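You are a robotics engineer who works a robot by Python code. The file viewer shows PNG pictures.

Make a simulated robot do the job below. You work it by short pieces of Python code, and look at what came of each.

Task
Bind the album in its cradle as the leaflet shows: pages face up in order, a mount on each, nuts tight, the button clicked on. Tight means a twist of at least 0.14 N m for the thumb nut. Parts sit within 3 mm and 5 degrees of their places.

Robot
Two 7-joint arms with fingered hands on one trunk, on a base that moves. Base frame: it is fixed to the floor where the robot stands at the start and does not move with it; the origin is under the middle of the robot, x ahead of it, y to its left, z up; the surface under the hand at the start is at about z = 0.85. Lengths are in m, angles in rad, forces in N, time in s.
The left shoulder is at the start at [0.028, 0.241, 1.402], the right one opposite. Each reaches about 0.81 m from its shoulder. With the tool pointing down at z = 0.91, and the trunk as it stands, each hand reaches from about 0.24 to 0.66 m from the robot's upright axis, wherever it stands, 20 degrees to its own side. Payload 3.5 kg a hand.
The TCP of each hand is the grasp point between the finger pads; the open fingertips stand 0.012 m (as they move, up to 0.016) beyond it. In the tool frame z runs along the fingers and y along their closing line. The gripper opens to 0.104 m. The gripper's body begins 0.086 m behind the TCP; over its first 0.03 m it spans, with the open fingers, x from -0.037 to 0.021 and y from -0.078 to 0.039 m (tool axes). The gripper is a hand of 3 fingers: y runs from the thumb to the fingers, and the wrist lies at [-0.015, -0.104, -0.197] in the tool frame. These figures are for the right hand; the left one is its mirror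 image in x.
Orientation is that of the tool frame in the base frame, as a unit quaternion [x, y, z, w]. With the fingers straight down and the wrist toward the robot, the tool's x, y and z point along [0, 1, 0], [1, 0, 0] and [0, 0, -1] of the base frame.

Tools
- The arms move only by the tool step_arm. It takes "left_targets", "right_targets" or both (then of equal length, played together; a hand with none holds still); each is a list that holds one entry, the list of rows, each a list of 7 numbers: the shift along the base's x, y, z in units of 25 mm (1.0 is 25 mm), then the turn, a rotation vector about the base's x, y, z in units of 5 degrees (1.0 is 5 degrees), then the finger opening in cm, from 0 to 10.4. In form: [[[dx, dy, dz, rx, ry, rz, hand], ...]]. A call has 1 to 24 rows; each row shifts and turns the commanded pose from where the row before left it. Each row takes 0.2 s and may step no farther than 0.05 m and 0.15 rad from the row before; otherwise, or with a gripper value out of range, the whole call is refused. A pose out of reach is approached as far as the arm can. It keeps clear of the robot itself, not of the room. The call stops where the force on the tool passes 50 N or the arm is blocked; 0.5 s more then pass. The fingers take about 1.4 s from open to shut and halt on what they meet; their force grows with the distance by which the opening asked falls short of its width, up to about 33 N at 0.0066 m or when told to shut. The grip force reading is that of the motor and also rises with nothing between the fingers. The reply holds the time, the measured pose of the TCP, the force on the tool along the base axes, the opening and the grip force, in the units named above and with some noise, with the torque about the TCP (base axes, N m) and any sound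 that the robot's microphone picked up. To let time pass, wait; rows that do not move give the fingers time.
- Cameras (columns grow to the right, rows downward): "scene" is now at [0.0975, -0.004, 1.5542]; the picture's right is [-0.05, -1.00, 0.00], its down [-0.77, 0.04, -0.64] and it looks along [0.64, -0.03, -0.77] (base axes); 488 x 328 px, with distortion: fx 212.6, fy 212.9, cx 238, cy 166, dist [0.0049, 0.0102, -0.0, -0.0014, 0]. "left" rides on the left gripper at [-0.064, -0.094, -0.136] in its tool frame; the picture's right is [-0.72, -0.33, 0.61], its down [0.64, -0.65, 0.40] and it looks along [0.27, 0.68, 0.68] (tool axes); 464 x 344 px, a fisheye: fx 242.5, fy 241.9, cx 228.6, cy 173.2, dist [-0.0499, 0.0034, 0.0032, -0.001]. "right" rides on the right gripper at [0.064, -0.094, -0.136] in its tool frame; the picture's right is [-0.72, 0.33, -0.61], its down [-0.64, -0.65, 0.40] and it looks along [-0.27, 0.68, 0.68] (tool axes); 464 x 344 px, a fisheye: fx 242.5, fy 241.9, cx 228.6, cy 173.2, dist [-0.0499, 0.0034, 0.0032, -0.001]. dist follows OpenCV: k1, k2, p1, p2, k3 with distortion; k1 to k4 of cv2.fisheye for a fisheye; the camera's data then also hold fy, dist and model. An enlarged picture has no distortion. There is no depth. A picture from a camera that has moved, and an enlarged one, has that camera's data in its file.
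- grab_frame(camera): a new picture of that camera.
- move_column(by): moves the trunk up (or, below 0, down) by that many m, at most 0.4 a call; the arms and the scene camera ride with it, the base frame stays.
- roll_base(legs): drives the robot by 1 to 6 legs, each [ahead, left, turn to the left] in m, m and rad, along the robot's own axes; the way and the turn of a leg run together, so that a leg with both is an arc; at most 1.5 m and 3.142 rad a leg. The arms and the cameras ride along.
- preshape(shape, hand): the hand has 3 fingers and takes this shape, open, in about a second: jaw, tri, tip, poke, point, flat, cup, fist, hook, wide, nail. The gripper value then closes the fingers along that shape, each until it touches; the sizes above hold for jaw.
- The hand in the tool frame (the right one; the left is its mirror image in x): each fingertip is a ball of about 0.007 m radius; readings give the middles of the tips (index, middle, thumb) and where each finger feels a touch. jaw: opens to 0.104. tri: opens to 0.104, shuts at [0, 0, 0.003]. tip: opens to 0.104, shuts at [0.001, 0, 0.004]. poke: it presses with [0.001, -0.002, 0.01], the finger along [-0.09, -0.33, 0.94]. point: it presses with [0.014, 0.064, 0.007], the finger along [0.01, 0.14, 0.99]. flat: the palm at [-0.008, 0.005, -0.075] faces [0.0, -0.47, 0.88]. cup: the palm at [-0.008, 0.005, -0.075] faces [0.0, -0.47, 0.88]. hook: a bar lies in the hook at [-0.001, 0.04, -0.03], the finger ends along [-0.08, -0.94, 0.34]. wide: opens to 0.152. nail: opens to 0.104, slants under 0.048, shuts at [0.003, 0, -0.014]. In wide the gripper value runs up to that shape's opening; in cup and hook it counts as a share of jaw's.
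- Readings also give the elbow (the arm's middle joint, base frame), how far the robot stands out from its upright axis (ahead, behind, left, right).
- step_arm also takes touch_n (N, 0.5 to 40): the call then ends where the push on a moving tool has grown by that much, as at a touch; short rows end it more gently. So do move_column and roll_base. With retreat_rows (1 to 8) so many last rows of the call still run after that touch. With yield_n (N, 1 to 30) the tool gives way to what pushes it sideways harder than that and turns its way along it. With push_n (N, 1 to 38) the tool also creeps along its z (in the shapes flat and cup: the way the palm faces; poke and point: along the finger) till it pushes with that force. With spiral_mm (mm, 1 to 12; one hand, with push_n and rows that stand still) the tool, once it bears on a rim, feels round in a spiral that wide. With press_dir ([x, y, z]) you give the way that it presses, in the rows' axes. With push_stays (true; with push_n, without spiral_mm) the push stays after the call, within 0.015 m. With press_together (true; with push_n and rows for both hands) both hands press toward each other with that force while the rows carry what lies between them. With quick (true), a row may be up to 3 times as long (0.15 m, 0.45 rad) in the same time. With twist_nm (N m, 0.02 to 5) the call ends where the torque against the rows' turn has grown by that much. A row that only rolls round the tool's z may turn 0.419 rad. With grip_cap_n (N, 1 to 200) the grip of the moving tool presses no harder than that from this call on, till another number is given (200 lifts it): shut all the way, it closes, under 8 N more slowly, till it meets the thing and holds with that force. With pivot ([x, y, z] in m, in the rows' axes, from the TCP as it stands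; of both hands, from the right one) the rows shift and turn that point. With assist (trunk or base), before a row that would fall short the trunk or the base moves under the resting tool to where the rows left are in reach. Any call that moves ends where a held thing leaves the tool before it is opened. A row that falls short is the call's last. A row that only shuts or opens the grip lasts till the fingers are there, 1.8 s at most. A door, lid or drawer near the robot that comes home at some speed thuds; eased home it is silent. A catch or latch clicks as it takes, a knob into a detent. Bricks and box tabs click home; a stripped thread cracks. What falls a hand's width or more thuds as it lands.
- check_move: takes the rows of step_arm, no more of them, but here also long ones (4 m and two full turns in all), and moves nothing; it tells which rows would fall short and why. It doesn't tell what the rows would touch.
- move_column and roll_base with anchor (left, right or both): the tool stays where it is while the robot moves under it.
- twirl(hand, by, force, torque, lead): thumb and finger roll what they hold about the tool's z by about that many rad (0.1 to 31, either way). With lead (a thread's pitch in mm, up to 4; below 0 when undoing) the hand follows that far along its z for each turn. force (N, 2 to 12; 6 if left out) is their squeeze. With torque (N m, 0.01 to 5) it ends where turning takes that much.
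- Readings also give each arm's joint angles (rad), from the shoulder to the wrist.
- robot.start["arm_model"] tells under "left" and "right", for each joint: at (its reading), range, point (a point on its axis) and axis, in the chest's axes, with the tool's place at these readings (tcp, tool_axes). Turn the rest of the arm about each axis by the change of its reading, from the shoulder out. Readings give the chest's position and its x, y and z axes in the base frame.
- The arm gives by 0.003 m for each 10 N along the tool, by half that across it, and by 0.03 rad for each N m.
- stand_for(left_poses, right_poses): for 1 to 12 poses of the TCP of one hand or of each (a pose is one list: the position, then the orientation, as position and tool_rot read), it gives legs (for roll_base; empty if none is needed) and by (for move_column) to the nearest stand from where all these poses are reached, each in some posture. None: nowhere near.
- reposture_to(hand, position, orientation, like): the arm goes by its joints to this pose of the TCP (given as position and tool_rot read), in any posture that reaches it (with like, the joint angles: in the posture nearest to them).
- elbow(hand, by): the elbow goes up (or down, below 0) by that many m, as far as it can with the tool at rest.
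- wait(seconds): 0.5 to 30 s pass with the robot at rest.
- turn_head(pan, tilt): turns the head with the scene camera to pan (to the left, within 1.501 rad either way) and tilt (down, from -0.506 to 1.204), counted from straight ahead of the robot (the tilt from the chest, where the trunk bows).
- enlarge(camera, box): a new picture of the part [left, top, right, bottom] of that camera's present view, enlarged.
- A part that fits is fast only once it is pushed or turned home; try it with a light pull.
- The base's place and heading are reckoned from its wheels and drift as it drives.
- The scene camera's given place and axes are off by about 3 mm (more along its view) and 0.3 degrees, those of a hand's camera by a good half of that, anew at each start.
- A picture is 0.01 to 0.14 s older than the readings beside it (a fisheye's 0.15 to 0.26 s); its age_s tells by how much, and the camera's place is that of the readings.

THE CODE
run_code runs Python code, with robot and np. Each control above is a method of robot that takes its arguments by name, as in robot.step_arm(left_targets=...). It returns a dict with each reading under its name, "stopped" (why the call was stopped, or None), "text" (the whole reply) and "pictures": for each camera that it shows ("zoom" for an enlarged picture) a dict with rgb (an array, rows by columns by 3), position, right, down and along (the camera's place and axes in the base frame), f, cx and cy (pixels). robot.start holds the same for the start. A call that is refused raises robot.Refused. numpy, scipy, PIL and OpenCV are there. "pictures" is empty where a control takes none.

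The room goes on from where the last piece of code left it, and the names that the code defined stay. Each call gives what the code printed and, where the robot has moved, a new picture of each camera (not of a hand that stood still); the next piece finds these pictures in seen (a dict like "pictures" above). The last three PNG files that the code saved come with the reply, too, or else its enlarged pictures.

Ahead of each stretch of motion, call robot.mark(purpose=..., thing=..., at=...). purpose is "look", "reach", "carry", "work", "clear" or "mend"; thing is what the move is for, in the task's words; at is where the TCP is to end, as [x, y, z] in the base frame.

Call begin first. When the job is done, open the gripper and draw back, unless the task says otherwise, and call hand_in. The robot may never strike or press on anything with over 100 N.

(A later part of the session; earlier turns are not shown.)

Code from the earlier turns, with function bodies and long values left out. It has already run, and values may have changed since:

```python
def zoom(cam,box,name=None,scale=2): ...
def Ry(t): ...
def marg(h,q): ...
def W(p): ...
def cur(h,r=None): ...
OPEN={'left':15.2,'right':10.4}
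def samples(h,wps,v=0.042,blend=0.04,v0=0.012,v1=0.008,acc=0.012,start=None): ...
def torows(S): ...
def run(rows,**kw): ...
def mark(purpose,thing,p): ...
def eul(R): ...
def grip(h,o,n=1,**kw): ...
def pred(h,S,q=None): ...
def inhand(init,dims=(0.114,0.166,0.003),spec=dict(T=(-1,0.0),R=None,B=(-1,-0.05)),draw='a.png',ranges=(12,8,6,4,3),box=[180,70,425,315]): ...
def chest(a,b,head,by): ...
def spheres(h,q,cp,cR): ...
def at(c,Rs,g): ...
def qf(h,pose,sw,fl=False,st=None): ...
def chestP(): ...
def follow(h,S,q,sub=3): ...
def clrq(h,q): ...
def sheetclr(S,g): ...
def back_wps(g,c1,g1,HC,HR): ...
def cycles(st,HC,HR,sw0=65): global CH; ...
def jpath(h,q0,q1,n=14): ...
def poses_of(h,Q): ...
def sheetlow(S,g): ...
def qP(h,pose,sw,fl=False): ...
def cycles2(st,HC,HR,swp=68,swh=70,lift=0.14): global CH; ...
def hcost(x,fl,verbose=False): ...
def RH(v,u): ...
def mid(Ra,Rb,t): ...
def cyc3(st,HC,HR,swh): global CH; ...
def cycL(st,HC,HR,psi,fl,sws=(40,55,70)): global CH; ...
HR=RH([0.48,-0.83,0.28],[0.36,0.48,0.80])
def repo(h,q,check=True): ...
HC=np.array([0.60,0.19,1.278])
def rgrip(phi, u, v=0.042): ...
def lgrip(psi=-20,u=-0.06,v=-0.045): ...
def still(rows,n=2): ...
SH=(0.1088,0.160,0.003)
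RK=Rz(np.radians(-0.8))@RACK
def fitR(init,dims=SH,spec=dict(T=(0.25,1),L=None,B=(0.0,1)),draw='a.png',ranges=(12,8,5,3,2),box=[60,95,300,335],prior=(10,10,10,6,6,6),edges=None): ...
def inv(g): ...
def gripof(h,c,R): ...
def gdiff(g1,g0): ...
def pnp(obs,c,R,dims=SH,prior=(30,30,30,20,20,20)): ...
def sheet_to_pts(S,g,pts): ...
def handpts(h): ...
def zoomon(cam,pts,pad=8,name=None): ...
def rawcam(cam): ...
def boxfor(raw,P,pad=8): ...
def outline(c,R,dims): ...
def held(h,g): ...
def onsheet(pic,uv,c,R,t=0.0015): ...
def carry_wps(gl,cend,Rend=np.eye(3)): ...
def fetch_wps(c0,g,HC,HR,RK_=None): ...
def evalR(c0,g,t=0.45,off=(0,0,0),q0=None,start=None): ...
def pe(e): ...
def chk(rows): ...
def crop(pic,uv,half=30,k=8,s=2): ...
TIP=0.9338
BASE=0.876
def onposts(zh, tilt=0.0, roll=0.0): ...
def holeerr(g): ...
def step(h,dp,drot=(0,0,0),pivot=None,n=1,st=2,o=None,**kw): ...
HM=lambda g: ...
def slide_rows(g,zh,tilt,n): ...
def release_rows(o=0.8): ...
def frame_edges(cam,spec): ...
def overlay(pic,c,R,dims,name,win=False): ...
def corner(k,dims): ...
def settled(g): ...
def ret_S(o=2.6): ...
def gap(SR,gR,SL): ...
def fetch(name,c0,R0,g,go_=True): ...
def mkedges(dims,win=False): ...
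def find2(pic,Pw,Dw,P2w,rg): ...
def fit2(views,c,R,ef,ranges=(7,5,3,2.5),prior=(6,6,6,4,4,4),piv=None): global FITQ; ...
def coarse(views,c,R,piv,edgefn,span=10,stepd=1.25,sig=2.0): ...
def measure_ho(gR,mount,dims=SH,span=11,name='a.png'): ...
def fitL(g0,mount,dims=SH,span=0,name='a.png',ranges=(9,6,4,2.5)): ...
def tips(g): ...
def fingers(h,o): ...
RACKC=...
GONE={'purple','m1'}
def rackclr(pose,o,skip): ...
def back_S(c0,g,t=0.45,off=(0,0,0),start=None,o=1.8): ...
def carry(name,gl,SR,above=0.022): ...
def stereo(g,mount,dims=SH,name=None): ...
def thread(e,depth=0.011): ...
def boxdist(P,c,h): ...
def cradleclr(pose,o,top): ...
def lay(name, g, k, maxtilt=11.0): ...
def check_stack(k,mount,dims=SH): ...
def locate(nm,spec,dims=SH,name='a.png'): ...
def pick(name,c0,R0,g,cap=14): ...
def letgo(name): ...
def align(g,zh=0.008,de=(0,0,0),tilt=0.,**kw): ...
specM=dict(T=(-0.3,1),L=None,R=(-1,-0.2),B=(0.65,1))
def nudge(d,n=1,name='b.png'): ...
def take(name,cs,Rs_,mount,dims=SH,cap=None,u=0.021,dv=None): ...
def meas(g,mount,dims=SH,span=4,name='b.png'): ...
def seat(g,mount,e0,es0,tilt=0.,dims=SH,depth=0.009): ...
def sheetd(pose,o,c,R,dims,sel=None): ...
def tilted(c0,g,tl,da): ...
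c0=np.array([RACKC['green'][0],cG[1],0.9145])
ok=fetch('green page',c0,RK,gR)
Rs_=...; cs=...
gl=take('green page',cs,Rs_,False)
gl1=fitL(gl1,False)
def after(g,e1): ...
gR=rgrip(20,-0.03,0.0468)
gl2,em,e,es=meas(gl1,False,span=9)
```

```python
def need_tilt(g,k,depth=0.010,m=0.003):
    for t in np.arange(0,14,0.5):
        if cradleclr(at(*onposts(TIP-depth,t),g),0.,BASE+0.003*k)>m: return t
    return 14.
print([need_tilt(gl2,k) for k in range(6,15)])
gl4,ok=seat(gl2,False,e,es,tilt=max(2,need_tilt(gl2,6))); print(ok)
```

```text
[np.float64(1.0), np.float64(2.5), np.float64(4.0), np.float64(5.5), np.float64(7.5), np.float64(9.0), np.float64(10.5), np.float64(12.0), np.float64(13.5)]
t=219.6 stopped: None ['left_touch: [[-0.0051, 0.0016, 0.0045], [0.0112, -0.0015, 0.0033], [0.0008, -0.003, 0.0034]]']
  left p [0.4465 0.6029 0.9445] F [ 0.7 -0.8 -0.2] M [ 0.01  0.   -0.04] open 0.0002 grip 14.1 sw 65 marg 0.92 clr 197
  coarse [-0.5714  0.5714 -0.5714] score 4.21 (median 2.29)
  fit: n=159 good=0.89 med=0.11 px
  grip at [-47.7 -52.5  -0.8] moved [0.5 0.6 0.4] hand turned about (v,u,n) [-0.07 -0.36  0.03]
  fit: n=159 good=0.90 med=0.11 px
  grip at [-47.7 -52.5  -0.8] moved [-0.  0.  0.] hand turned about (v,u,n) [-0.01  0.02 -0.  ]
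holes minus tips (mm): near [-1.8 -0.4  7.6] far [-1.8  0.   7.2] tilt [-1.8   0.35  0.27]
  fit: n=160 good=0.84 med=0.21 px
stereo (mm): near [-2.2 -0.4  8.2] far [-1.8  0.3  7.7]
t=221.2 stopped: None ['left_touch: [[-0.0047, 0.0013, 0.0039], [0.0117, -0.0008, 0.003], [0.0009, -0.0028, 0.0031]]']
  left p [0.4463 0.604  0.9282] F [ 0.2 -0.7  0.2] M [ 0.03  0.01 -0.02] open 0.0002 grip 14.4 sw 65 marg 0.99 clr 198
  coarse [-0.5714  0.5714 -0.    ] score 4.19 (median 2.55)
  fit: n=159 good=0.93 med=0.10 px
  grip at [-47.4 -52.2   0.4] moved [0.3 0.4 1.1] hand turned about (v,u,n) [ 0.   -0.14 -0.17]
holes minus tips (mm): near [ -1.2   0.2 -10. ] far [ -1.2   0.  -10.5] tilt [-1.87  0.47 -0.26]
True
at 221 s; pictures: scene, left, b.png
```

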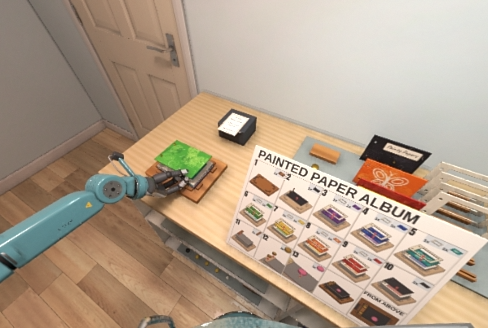

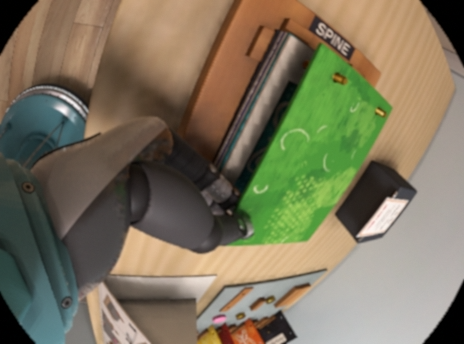

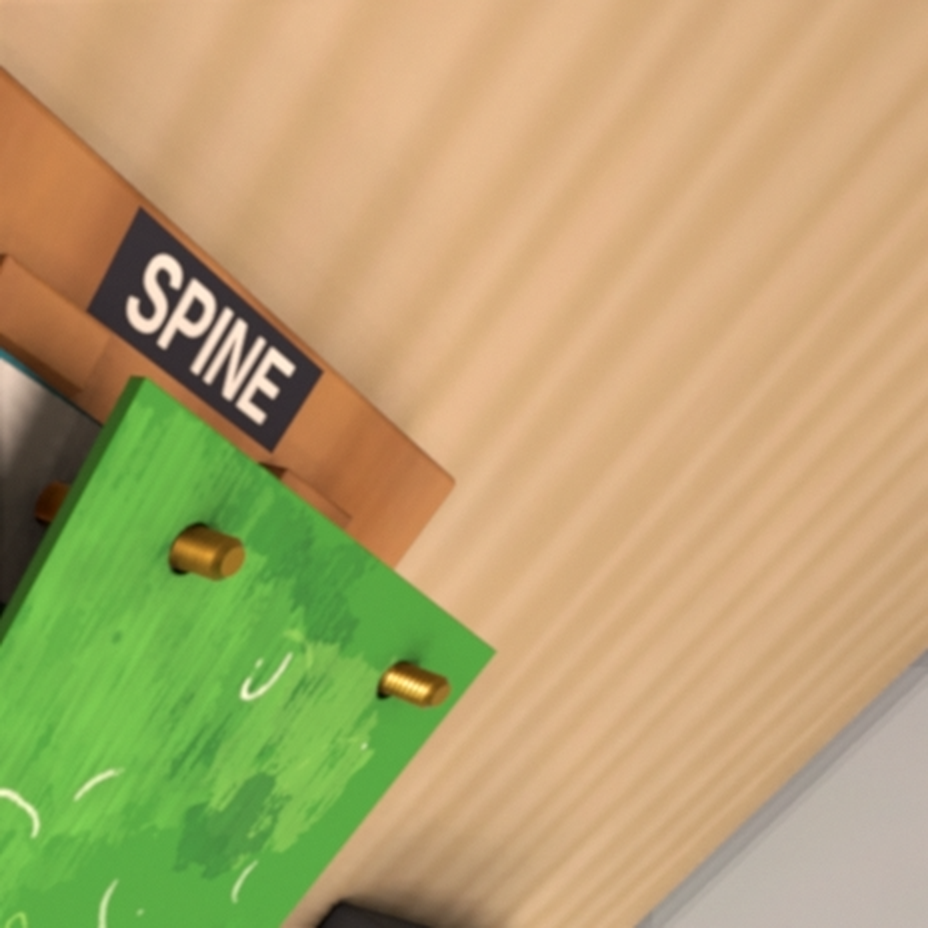

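```python
lay('green page',gl4,6); check_stack(6,False); c,R=locate('m4',specM)
```

```text
lay: holes at 0.9046 (stack 0.8940) tilt 11.0 tcp z 0.9278
t=222.6 stopped: None ['left_touch: [[-0.0054, 0.0008, 0.003], [0.0125, -0.0016, 0.0036], [0.0014, -0.0034, 0.0029]]']
  left p [0.4473 0.6049 0.9273] F [ 1.6  0.6 -0.5] M [-0.03  0.01  0.  ] open 0.0002 grip 13.8 sw 63 marg 1.08 clr 199
t=225.1 stopped: None []
  left p [0.4112 0.6084 0.9272] F [-0.1  0.4 -1. ] M [0.02 0.01 0.  ] open 0.0071 grip 0.1 sw 67 marg 0.98 clr 202
  fit: n=145 good=0.71 med=0.12 px
  on the stack: off [-1.  -0.4 -0.2] [ 0.85 -0.17 -0.47]
  fit: n=112 good=0.51 med=0.23 px
m4 [ 0.727  -0.1338  0.9125] moved [-1.9 -0.  -1. ] [-0.15 -0.57 -0.11]
at 225 s; pictures: scene, left, c.png, a.png
```

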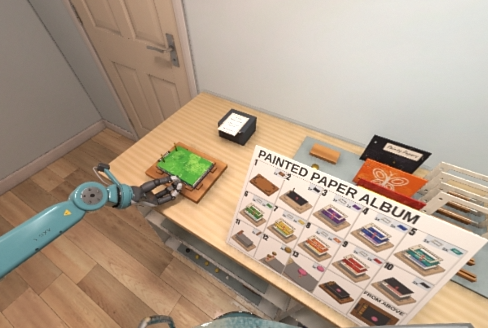

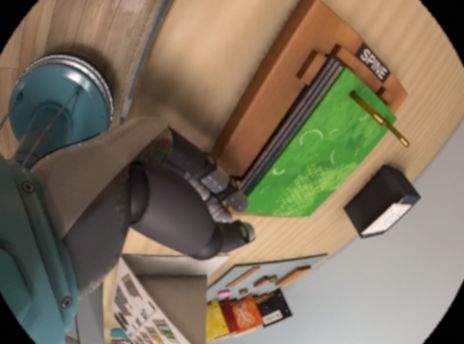

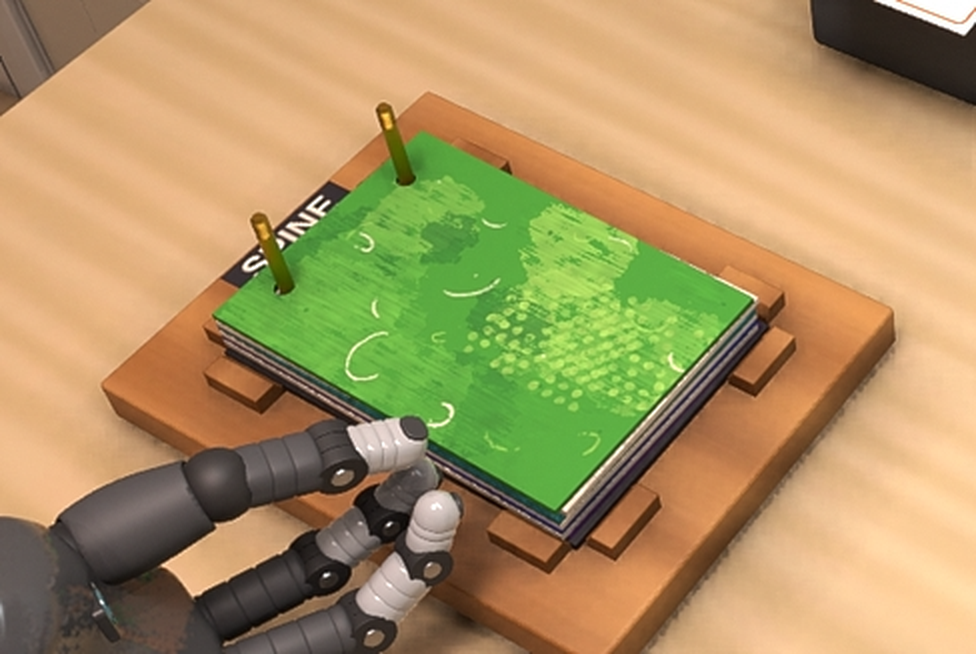

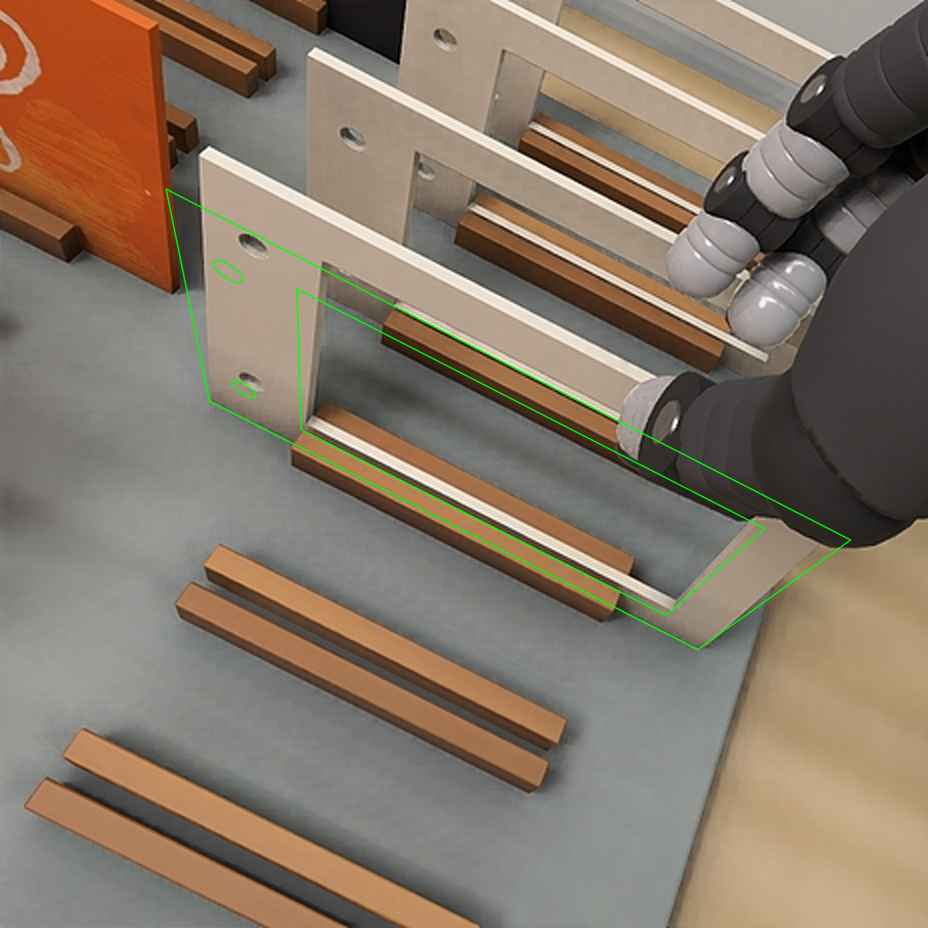

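```python
import io,contextlib
def leaned(c0,l,w=0.1088):
    R=Ry(np.radians(l))@RK; foot=c0-[0,0,w/2-0.004]; return foot+Ry(np.radians(l))@np.array([0,0,w/2-0.004]),R
def locate(nm,spec,dims=SH,name='a.png'):
    c0=RACKC[nm]; z=zoom('right',boxfor(rawcam('right'),outline(c0,RK,dims),20)); best=[]
    for l in (0,-3,3,-6,6):
        with contextlib.redirect_stdout(io.StringIO()):
            c,R=fit2([(z,spec)],*leaned(c0,l,dims[0]),mkedges(dims),ranges=(9,6,4,3,2),prior=(1.5,3,3,0.7,1.5,0.7))
        best.append((FITQ,l,c,R))
    print([round(b[0],2) for b in best]); _,l,c,R=max(best,key=lambda b:b[0]); overlay(z,c,R,dims,name,nm[0]=='m')
    print(nm,c,'moved',np.round((c-c0)*1000,1),eul(R@RK.T)); return c,R
c,R=locate('m4',specM)
```

```text
[np.float64(0.46), np.float64(0.39), np.float64(0.91), np.float64(0.31), np.float64(0.92)]
m4 [ 0.7315 -0.1343  0.9142] moved [ 2.6 -0.5  0.7] [-0.3  4.8 -0.2]
at 225 s; pictures: a.png
```

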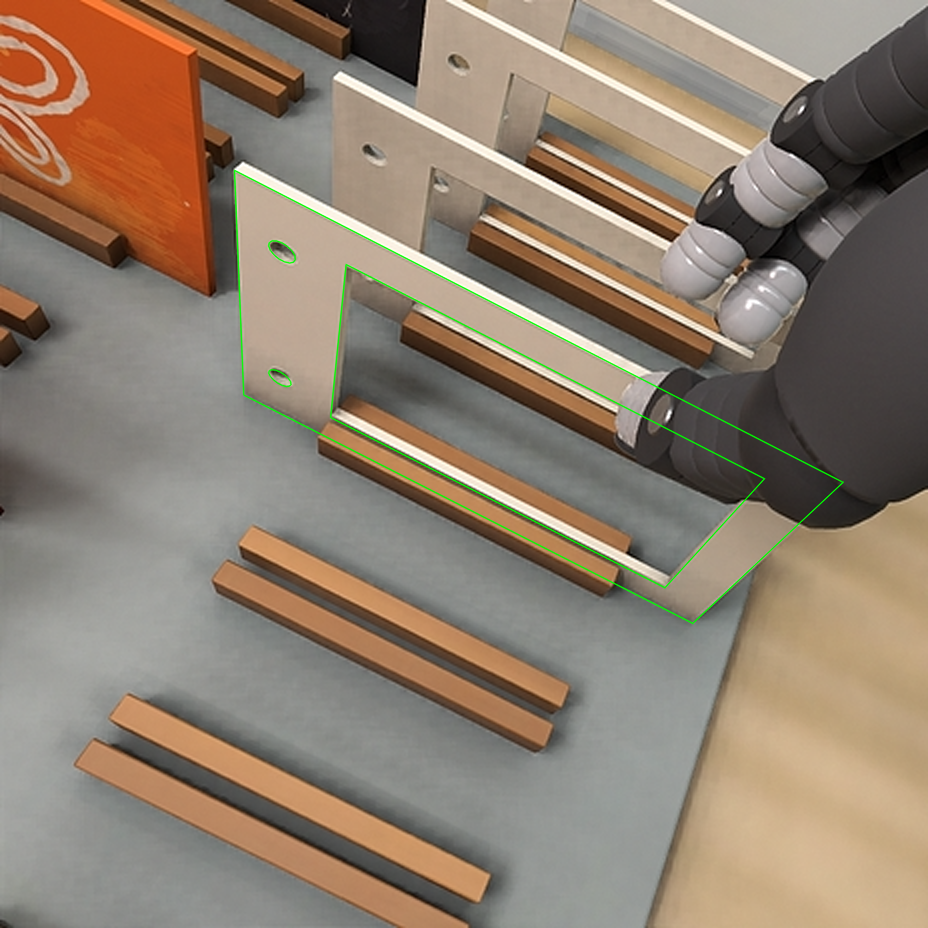

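```python
def plan_pick(nm,c,R,g,tl=5,da=-0.001,gapmm=2.6,dims=SH):
    foot=c-R[:,0]*(dims[0]/2-0.004); c0=foot+RK[:,0]*(dims[0]/2-0.004)
    pg,Rg=tilted(c0,g,tl,da)
    for o in np.arange(1.5,3.6,0.1):
        d=np.min([sheetd((pg+[0,0,dz],Rg),o,c,R,dims) for dz in (0,0.005,0.01)],0)
        if d.min()>gapmm*1e-3: break
    o=float(round(o,1)); 
    if abs(o-OPEN['right'])<0.35: o=OPEN['right'] if o<=OPEN['right']+0.01 else OPEN['right']+0.4
    print('  open',o,'far/thumb',np.round([1000*d[:18].min(),1000*d[18:].min()],1),rackclr((pg,Rg),o,nm)); return c0,pg,Rg,o
def pick2(name,pg,Rg,o,cap=14):
    mark('reach',name,pg); S=samples('right',[(pg+[0,0,0.022],Rg,o),(pg,Rg,o)],v=0.018,v0=0.008,v1=0.005,acc=0.007,blend=0.01); Q=pred('right',S)
    assert min(clrq('right',q) for q in Q)>0.015
    r=run({'right':[r_[:6]+[o] for r_ in torows(S)]})
    if r['stopped']: return False
    print('  off target mm',np.round((cur('right')[0]-pg)*1000,1))
    r=grip('right',0.0,grip_cap_n=cap); return r.get('right_touch') is not None and not r['stopped']
c0,pg,Rg,o=plan_pick('m4',c,R,gR)
ok=pick2('mount',pg,Rg,o); print(ok)
if ok:
    GONE.add('m4'); ok=fetch('mount',c0,RK,gR); print(ok)
    if ok: cs,Rs_=measure_ho(gR,True)
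```

```text
open 2.8 far/thumb [ 3. 22.] [('m5', np.float64(8.6)), ('m6', np.float64(47.8))]
right rows 5 sw [50, 49, 49, 49, 49] 49 marg 0.77 clr 150 end [-0.36  0.78  0.83  1.46  1.2  -0.97 -0.03] err 0.0001
t=226.4 stopped: None []
  right p [ 0.7266 -0.1672  0.9659] F [-0.8 -0.1  0.1] M [ 0.05  0.02 -0.01] open 0.0275 grip 0.0 sw 49 marg 0.79 clr 151
  off target mm [ 0.7 -1.2  1. ]
t=228.2 stopped: None ['right_touch: [[0.0064, -0.001, 0.0028], [-0.011, -0.0013, 0.0022], [-0.0006, -0.0041, 0.0022]]']
  right p [ 0.7267 -0.1671  0.9662] F [-0.7  0.8  0.2] M [-0.01  0.02 -0.06] open 0.0024 grip 14.2 sw 49 marg 0.79 clr 151
True
right rows 17 sw [49, 49, 46, 44, 42, 42, 45, 47, 48] 48 marg 0.39 clr 125 end [-0.23  0.98  0.77  2.12  1.81 -1.09  1.56] err 0.0000
left rows 18 sw [68, 69, 66, 62, 59, 57, 56, 58, 59] 59 marg 0.47 clr 54 end [ 1.12  0.18 -1.17  1.81 -2.28  0.73 -0.87] err 0.0000
  sheet-leaflet 0.089 sheet-left 0.043
['every row is in reach']
t=232.5 stopped: None ['right_touch: [[0.0073, -0.0018, 0.0032], [-0.0116, 0.0004, 0.0015], [0.0006, -0.0036, 0.0027]]']
  left p [0.5364 0.2504 1.2174] F [ 0.7 -0.1 -0.6] M [ 0.02  0.01 -0.01] open 0.0268 grip 0.1 sw 60 marg 0.58 clr 61
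  right p [0.6126 0.1339 1.2687] F [ 0.  -0.1 -0.9] M [0.   0.   0.01] open 0.0016 grip 13.6 sw 48 marg 0.38 clr 125
True
  coarse [-1.  -1.   1.5] score 4.31 (median 1.65)
  fit: n=238 good=0.78 med=0.12 px
  at hand-over [-4.8  0.1 -0.2] [ 0.24 -0.94  2.15]
  grip at [ 53.7 -31.9   0.3] moved [ 3.2 -0.5  0.3] hand turned about (v,u,n) [-2.85 -2.48 -2.9 ]
at 233 s; pictures: scene, right, left, a.png
```

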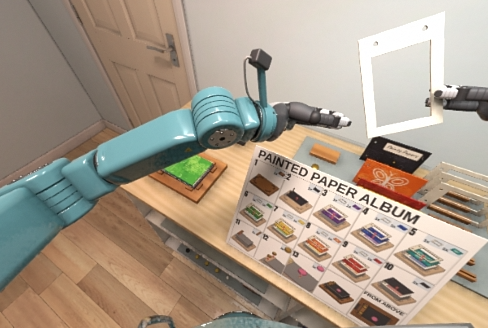

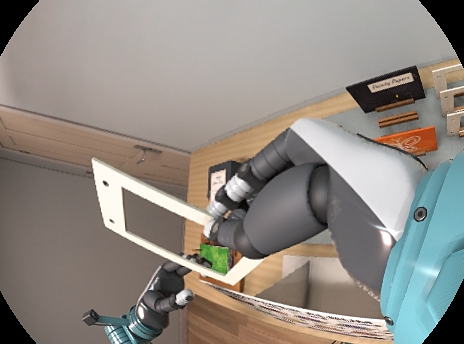

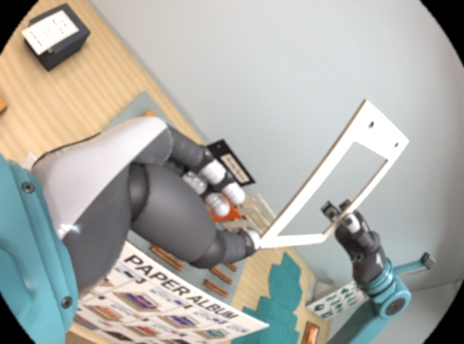

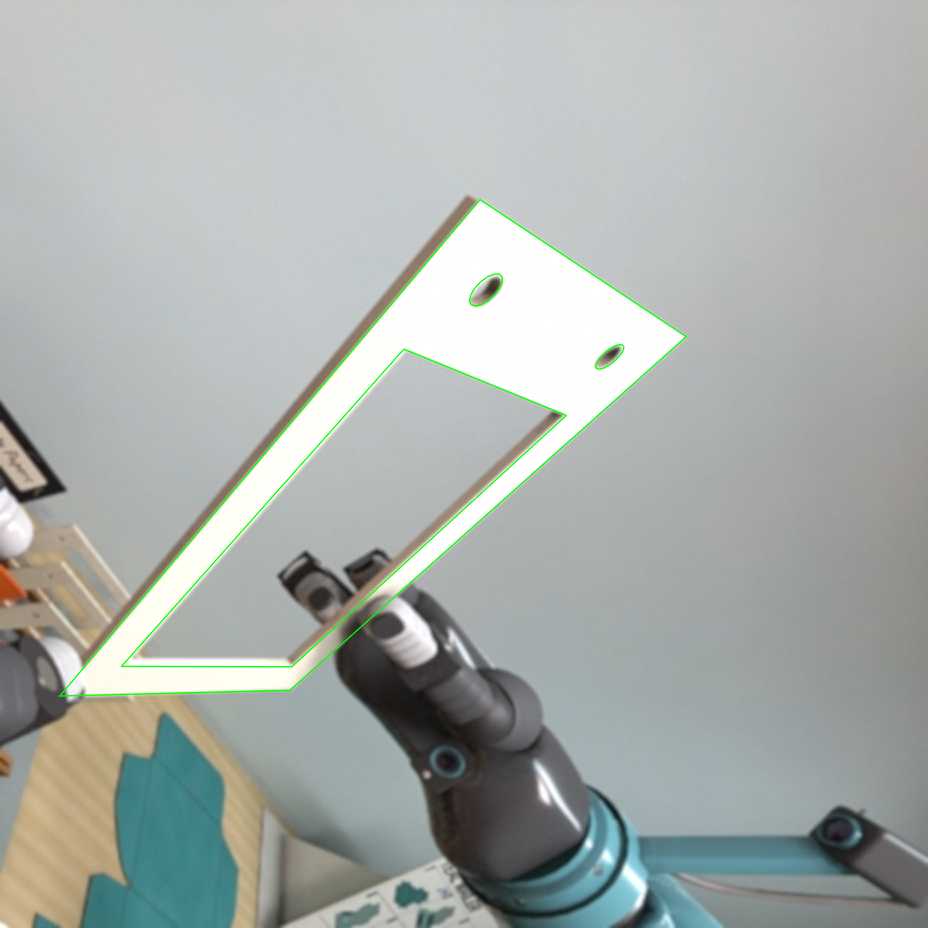

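```python
gl=take('mount',cs,Rs_,True); letgo('mount'); gl1=fitL(gl,True,span=9,name=None); gl1=fitL(gl1,True); tips(gl1)
for phi,u in [(43,-0.066),(46,-0.066),(43,-0.07)]:
    g=rgrip(phi,u,0.0445)
    for off in [(0,0,0),(0,0.04,0)]:
        print(phi,u,off,pe(evalR(RACKC['yellow'],g,0.45,off)),rackclr(at(RACKC['yellow'],RK,g),1.5,'yellow'))
```

```text
left rows 5 sw [59, 58, 56, 56, 56] 56 marg 0.44 clr 57 end [ 1.07  0.04 -1.19  1.72 -2.42  0.71 -0.8 ] err 0.0000
t=234.0 stopped: None ['right_touch: [[0.0021, -0.0006, 0.0033], [-0.011, -0.001, 0.0016], [-0.0009, -0.004, 0.0023]]']
  left p [0.5561 0.2051 1.2149] F [ 0.6 -0.3 -0.4] M [-0.01  0.01  0.03] open 0.0204 grip 0.1 sw 56 marg 0.44 clr 61
  off target mm (v,u,n) [ 1.2  0.2 -1.4]
t=235.5 stopped: None ['left_touch: [[-0.0052, -0.0004, 0.004], [0.0104, 0.0011, 0.0026], [-0.0005, -0.003, 0.0027]]', 'right_touch: [[0.0051, -0.002, 0.0026], [-0.0124, -0.0006, 0.0013], [0.0007, -0.0041, 0.0024]]']
  left p [0.5563 0.2053 1.215 ] F [-0.1 -0.1  0.6] M [-0.    0.03  0.  ] open 0.0 grip 9.7 sw 56 marg 0.44 clr 61
t=237.6 stopped: None ['left_touch: [[-0.0055, -0.0001, 0.004], [0.0112, 0.0005, 0.0029], [-0.0001, -0.0029, 0.0032]]']
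  right p [0.6205 0.1059 1.272 ] F [0.  0.  0.6] M [ 0.03 -0.01  0.02] open 0.0191 grip 0.0 sw 45 marg 0.45 clr 135
  coarse [ 1.2857 -2.5714 -1.2857] score 4.28 (median 1.75)
  fit: n=238 good=0.77 med=0.11 px
  grip at [-49.3 -56.3  -0.5] moved [ 0.6  1.3 -0.5] hand turned about (v,u,n) [-1.75  1.85 -0.09]
  fit: n=238 good=0.78 med=0.14 px
  grip at [-49.3 -56.3  -0.5] moved [-0. -0.  0.] hand turned about (v,u,n) [ 0.07 -0.07  0.02]
  tips in sheet axes (mm) [[-44.3, -51.8, -5.6], [-50.4, -67.1, -6.1], [-46.6, -58.1, 7.1]]
43 -0.066 (0, 0, 0) marg 0.29 clr 25 sheet 82 sw pick 46 ho 34 j2max 0.97 elbow>1.90 rows (12, 17) [('red', np.float64(5.1)), ('orange', np.float64(75.1))]
43 -0.066 (0, 0.04, 0) marg 0.29 clr 25 sheet 82 sw pick 49 ho 38 j2max 0.97 elbow>1.90 rows (13, 17) [('red', np.float64(5.1)), ('orange', np.float64(75.1))]
46 -0.066 (0, 0, 0) marg 0.27 clr 30 sheet 82 sw pick 45 ho 33 j2max 0.97 elbow>1.87 rows (12, 17) [('red', np.float64(5.2)), ('orange', np.float64(75.2))]
46 -0.066 (0, 0.04, 0) marg 0.27 clr 30 sheet 82 sw pick 47 ho 36 j2max 0.97 elbow>1.87 rows (13, 17) [('red', np.float64(5.2)), ('orange', np.float64(75.2))]
43 -0.07 (0, 0, 0) marg 0.29 clr 27 sheet 82 sw pick 46 ho 34 j2max 0.97 elbow>1.89 rows (12, 17) [('red', np.float64(5.5)), ('orange', np.float64(75.7))]
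43 -0.07 (0, 0.04, 0) marg 0.29 clr 27 sheet 82 sw pick 49 ho 37 j2max 0.97 elbow>1.89 rows (13, 17) [('red', np.float64(5.5)), ('orange', np.float64(75.7))]
at 238 s; pictures: scene, right, left, a.png
```

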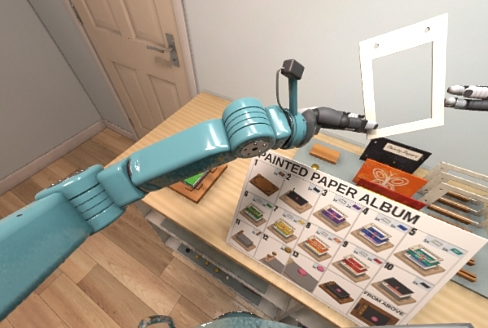

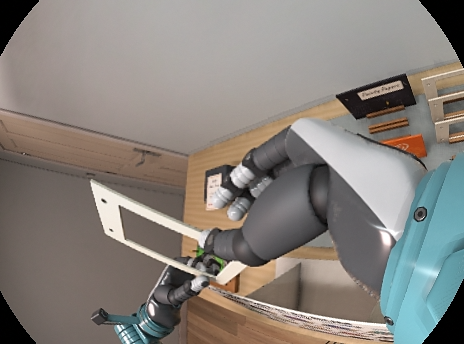

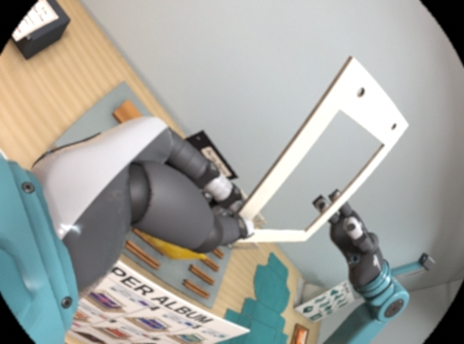

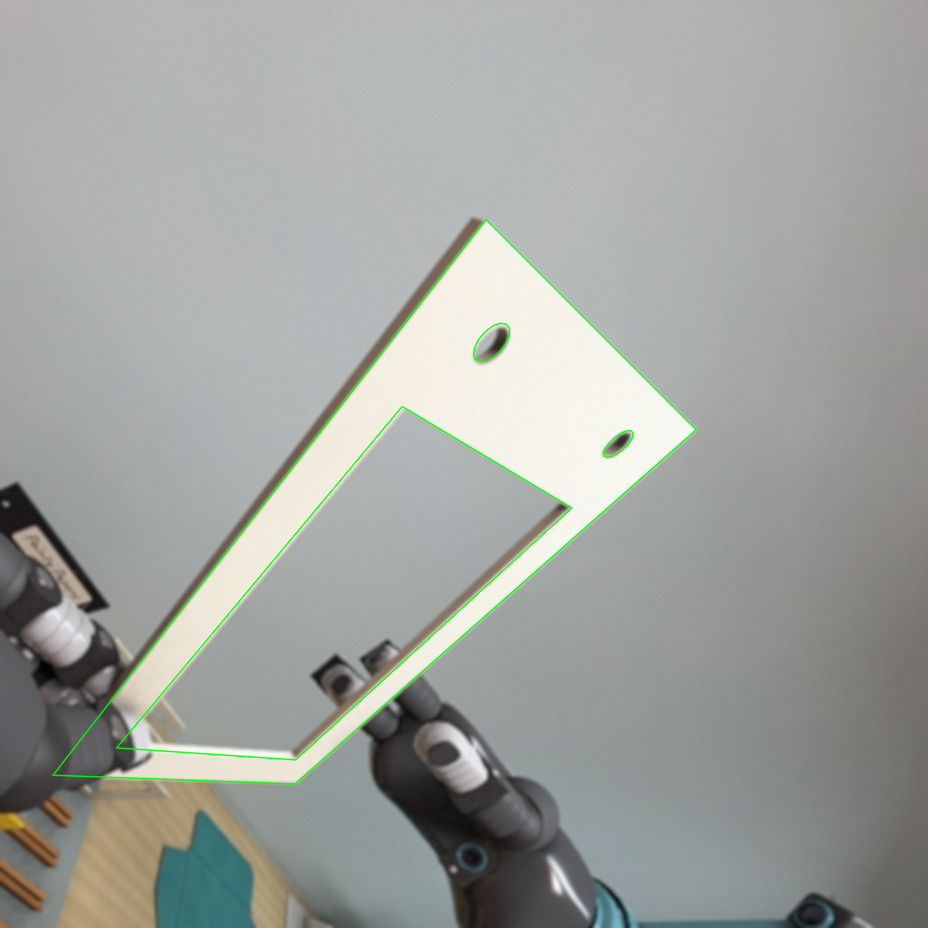

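```python
def carry(name,gl,SR,above=0.022,tilt=0.):
    cend,Rend=onposts(TIP+above,tilt); SL=samples('left',carry_wps(gl,cend,Rend),blend=0.08,v1=0.005); QL=pred('left',SL); rows={'left':still(torows(SL),3)}
    ok=min(clrq('left',q) for q in QL)>0.02 and min(marg('left',q) for q in QL)>0.1 and sheetclr(SL,gl)>0.03
    if SR is not None:
        QR=pred('right',SR); rows['right']=still(torows(SR)); ok=ok and min(clrq('right',q) for q in QR)>0.015
    assert ok and chk(rows)
    mark('carry',name,at(*onposts(0.91,8),gl)[0]); r=run(rows); assert not r['stopped']
gR=rgrip(44,-0.066,0.0435); tl=need_tilt(gl1,7); print(tl)
carry('mount',gl1,back_S(RACKC['yellow'],gR,0.45,(0,0.02,0),o=1.5),0.018,tl)
gl2,em,e,es=meas(gl1,True,span=9)
```

```text
2.5
left rows 18 sw [56, 54, 53, 53, 54, 57, 59, 61, 61] 61 marg 0.46 clr 51 end [ 0.53  0.72 -0.78  1.58 -1.75  0.69 -0.63] err 0.0000
right rows 13 sw [45, 45, 45, 45, 45, 46, 46, 46, 47, 47, 48, 48, 48] 48 marg 0.42 clr 32 end [-0.51  0.52  0.81  1.98  1.3  -0.98  0.38] err 0.0000
['every row is in reach']
t=241.9 stopped: None ['left_touch: [[-0.0047, -0.0004, 0.0039], [0.0106, 0.0007, 0.0032], [-0.0002, -0.002, 0.0028]]']
  left p [0.4439 0.6009 0.9576] F [ 0.9 -0.2  0.1] M [0.   0.   0.03] open 0.0 grip 10.0 sw 61 marg 0.92 clr 192
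  right p [ 0.6297 -0.0137  1.0019] F [-0.2  0.6  0.2] M [0.01 0.   0.  ] open 0.0145 grip 0.1 sw 49 marg 0.53 clr 34
  coarse [-2.5714  0.     -1.2857] score 4.55 (median 2.24)
  fit: n=238 good=0.76 med=0.20 px
  grip at [-50.3 -54.1   0.4] moved [-1.   2.2  0.9] hand turned about (v,u,n) [ 1.4  -0.31  0.02]
  fit: n=238 good=0.75 med=0.20 px
  grip at [-50.5 -54.1   0.5] moved [-0.1  0.   0.1] hand turned about (v,u,n) [ 0.01  0.1  -0.01]
holes minus tips (mm): near [-0.9 -1.1 15.1] far [-0.9 -1.1 14.4] tilt [-3.78  0.64 -0.07]
  fit: n=212 good=0.71 med=0.22 px
stereo (mm): near [ 1.  -0.6 14.7] far [ 1.5 -0.5 13.9]
at 242 s; pictures: scene, right, left, b.png
```

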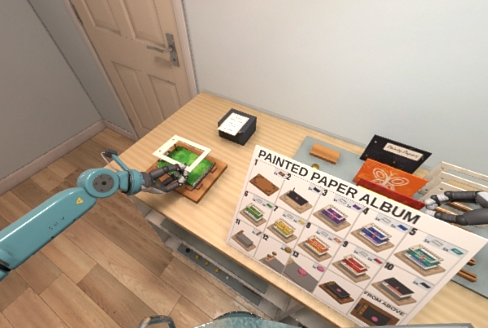

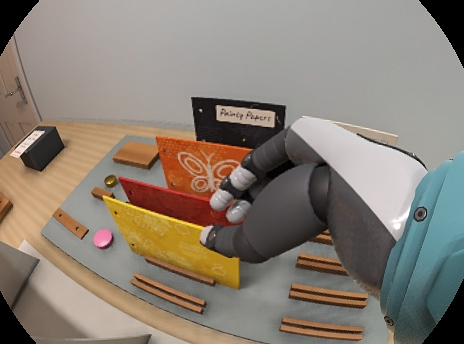

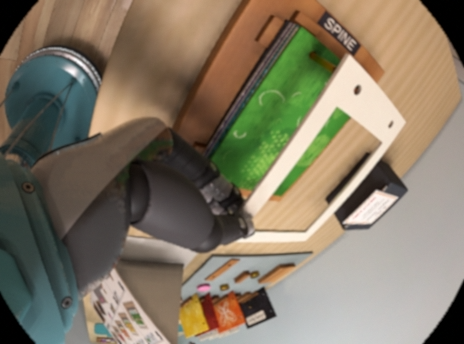

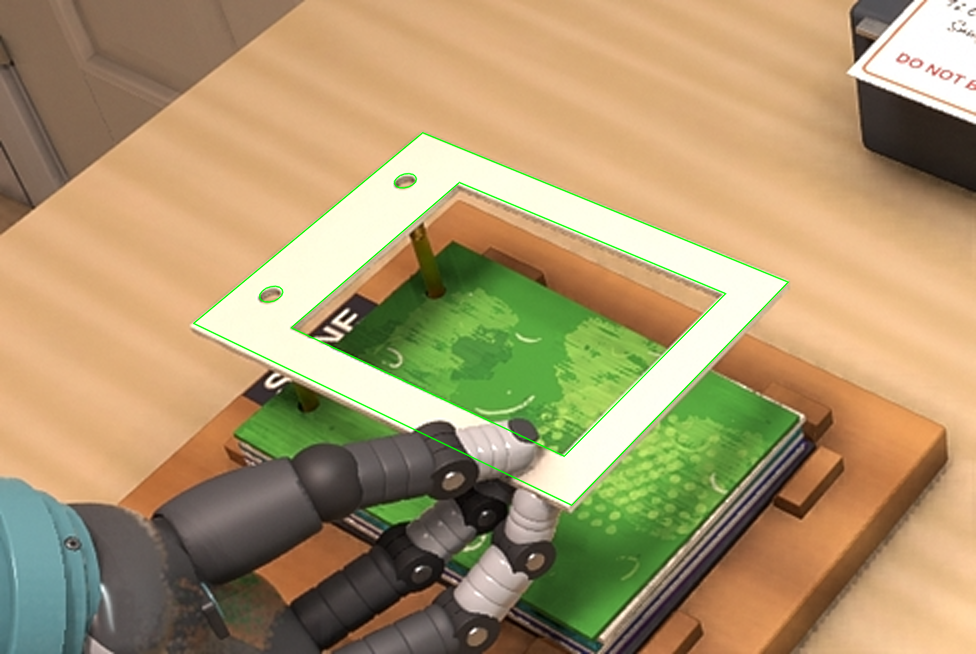

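```python
gl4,ok=seat(gl2,True,e,es,tilt=3.5); print(ok)
```

```text
t=242.8 stopped: None ['left_touch: [[-0.0056, -0.0006, 0.0045], [0.0099, 0.0014, 0.0026], [-0.0011, -0.0023, 0.0029]]']
  left p [0.4434 0.6018 0.9474] F [-0.3 -0.7  0. ] M [-0.02  0.03 -0.01] open 0.0 grip 9.5 sw 61 marg 0.94 clr 193
  coarse [-0.     -0.      0.5714] score 5.11 (median 2.73)
  fit: n=238 good=0.74 med=0.20 px
  grip at [-49.8 -54.5   1. ] moved [ 0.7 -0.5  0.5] hand turned about (v,u,n) [0.06 0.06 0.08]
  fit: n=238 good=0.76 med=0.20 px
  grip at [-49.8 -54.6   1.1] moved [-0.  -0.   0.1] hand turned about (v,u,n) [0.   0.03 0.02]
holes minus tips (mm): near [-1.9  0.2  5. ] far [-1.9  0.2  5. ] tilt [-3.54  0.04 -0.09]
  fit: n=210 good=0.67 med=0.28 px
stereo (mm): near [-0.3  0.7  4.8] far [0.4 0.8 4.5]
t=244.5 stopped: None ['left_touch: [[-0.0061, -0.0002, 0.004], [0.0118, 0.0009, 0.0029], [-0.0008, -0.003, 0.0026]]']
  left p [0.4426 0.6014 0.9334] F [-0.7  0.   0.4] M [0.01 0.01 0.01] open 0.0 grip 10.0 sw 60 marg 0.99 clr 192
  coarse [ 2.2857 -0.5714  0.5714] score 4.69 (median 2.57)
  fit: n=238 good=0.78 med=0.21 px
  grip at [-50.6 -55.7   0.3] moved [-0.7 -1.1 -0.7] hand turned about (v,u,n) [-0.65  0.6  -0.02]
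holes minus tips (mm): near [-2.3  1.1 -6.9] far [-2.3  1.2 -6.3] tilt [-2.95 -0.5   0.02]
True
at 245 s; pictures: scene, left, b.png
```

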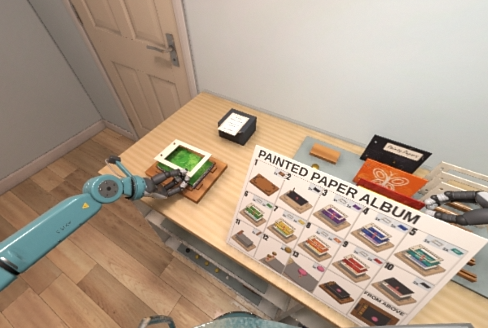

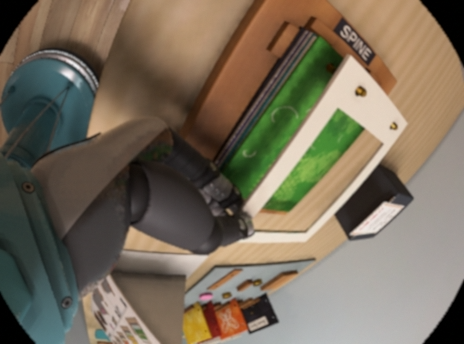

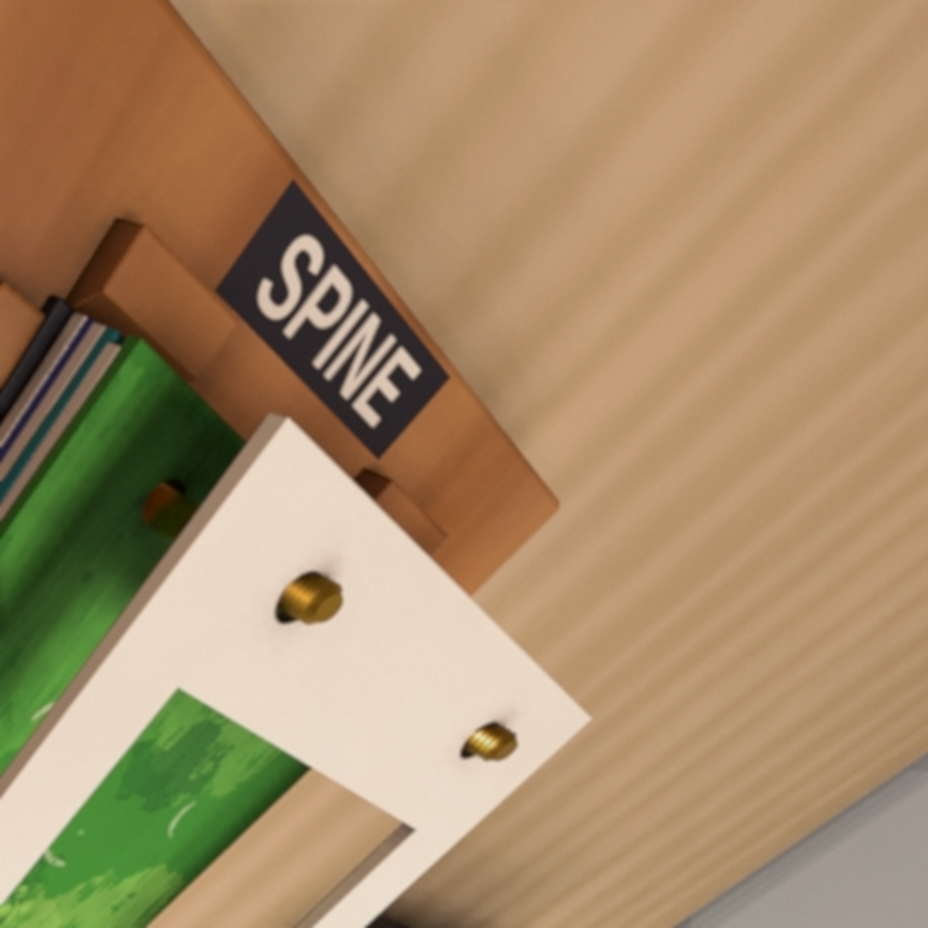

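```python
lay('mount',gl4,7); check_stack(7,True); c,R=locate('yellow',dict(T=(-0.5,1),L=None,R=(-1,0.0),B=(0.72,1)))
```

```text
lay: holes at 0.9046 (stack 0.8970) tilt 11.0 tcp z 0.9285
t=245.9 stopped: None ['left_touch: [[-0.0046, -0.0008, 0.0035], [0.0124, 0.0017, 0.0038], [0.0002, -0.0033, 0.0033]]']
  left p [0.4461 0.6032 0.9297] F [0.3 0.4 0.2] M [ 0.05 -0.02  0.02] open 0.0 grip 9.9 sw 58 marg 1.05 clr 193
t=248.2 stopped: None []
  left p [0.408  0.6064 0.9282] F [-0.4  0.1  0.4] M [-0.04 -0.03 -0.03] open 0.0064 grip 0.0 sw 62 marg 0.98 clr 197
  fit: n=124 good=0.29 med=0.45 px
  on the stack: off [ 2.7 -1.4  1.2] [ 0.97 -0.56 -0.58]
[np.float64(0.49), np.float64(0.44), np.float64(0.83), np.float64(0.38), np.float64(0.82)]
yellow [0.6369 0.0557 0.9148] moved [ 5.7 -0.7 -0.7] [-0.25  4.42 -0.27]
at 248 s; pictures: scene, left, c.png, a.png
```

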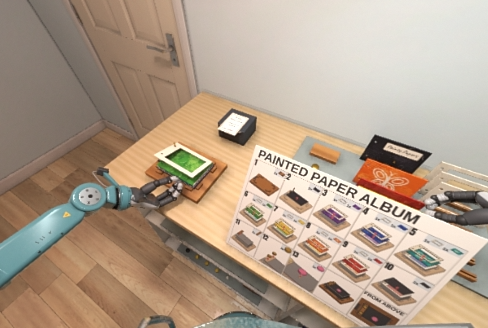

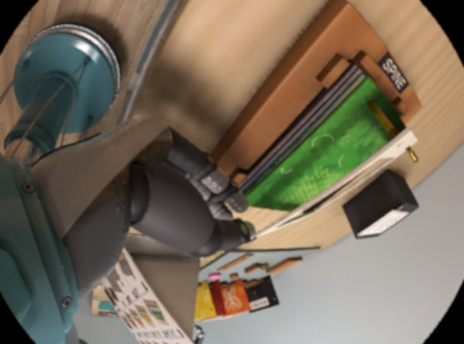

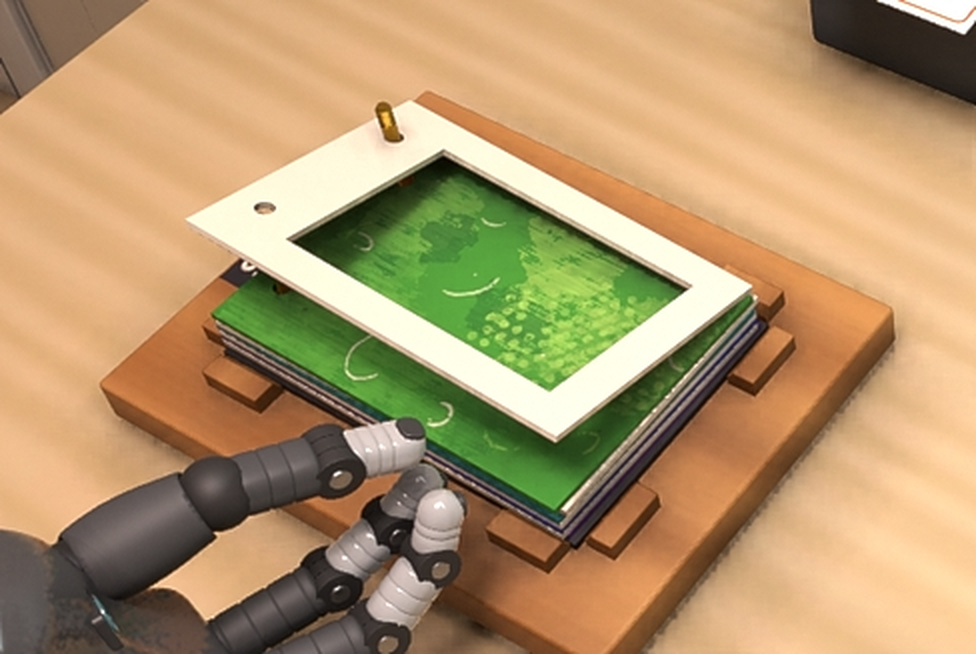

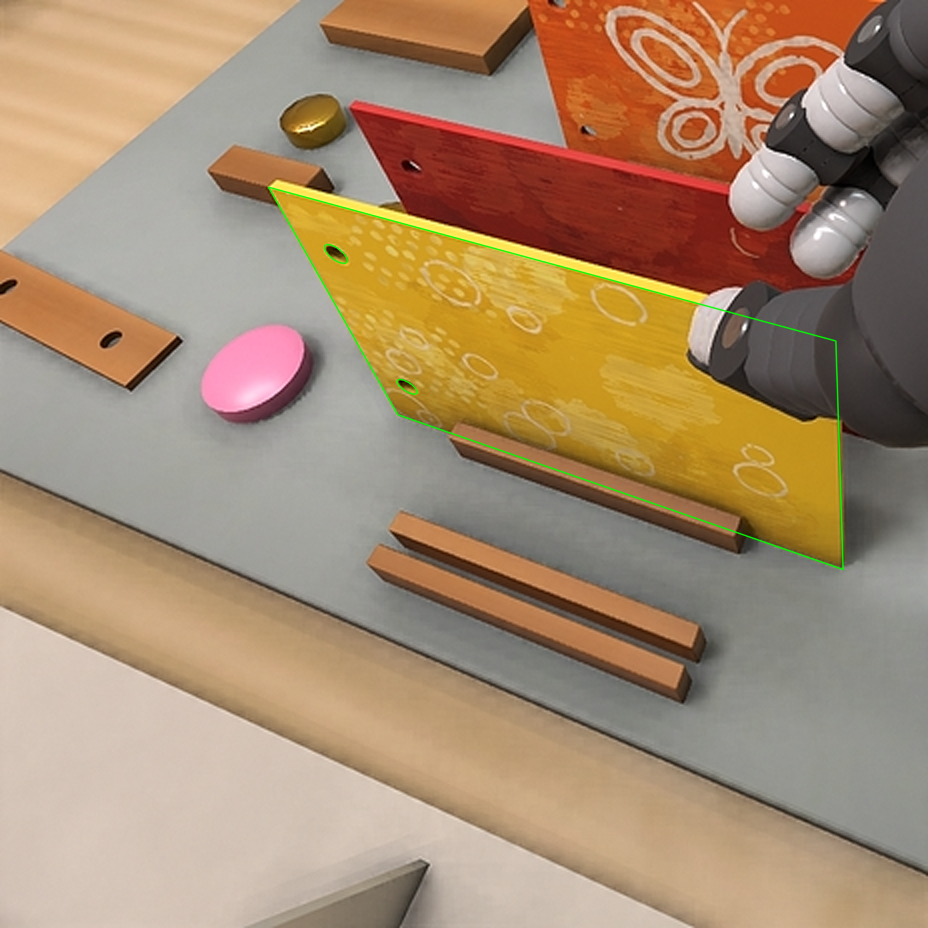

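```python
zs=zoom('scene',[150,135,200,170],'a.png'); zl=zoom('left',[340,90,440,190],'b.png'); zs2=zoom('scene',[140,132,230,200]); zl2=zoom('left',[220,70,440,260],'c.png')
```

```text
at 248 s; pictures: a.png, b.png, c.png
```

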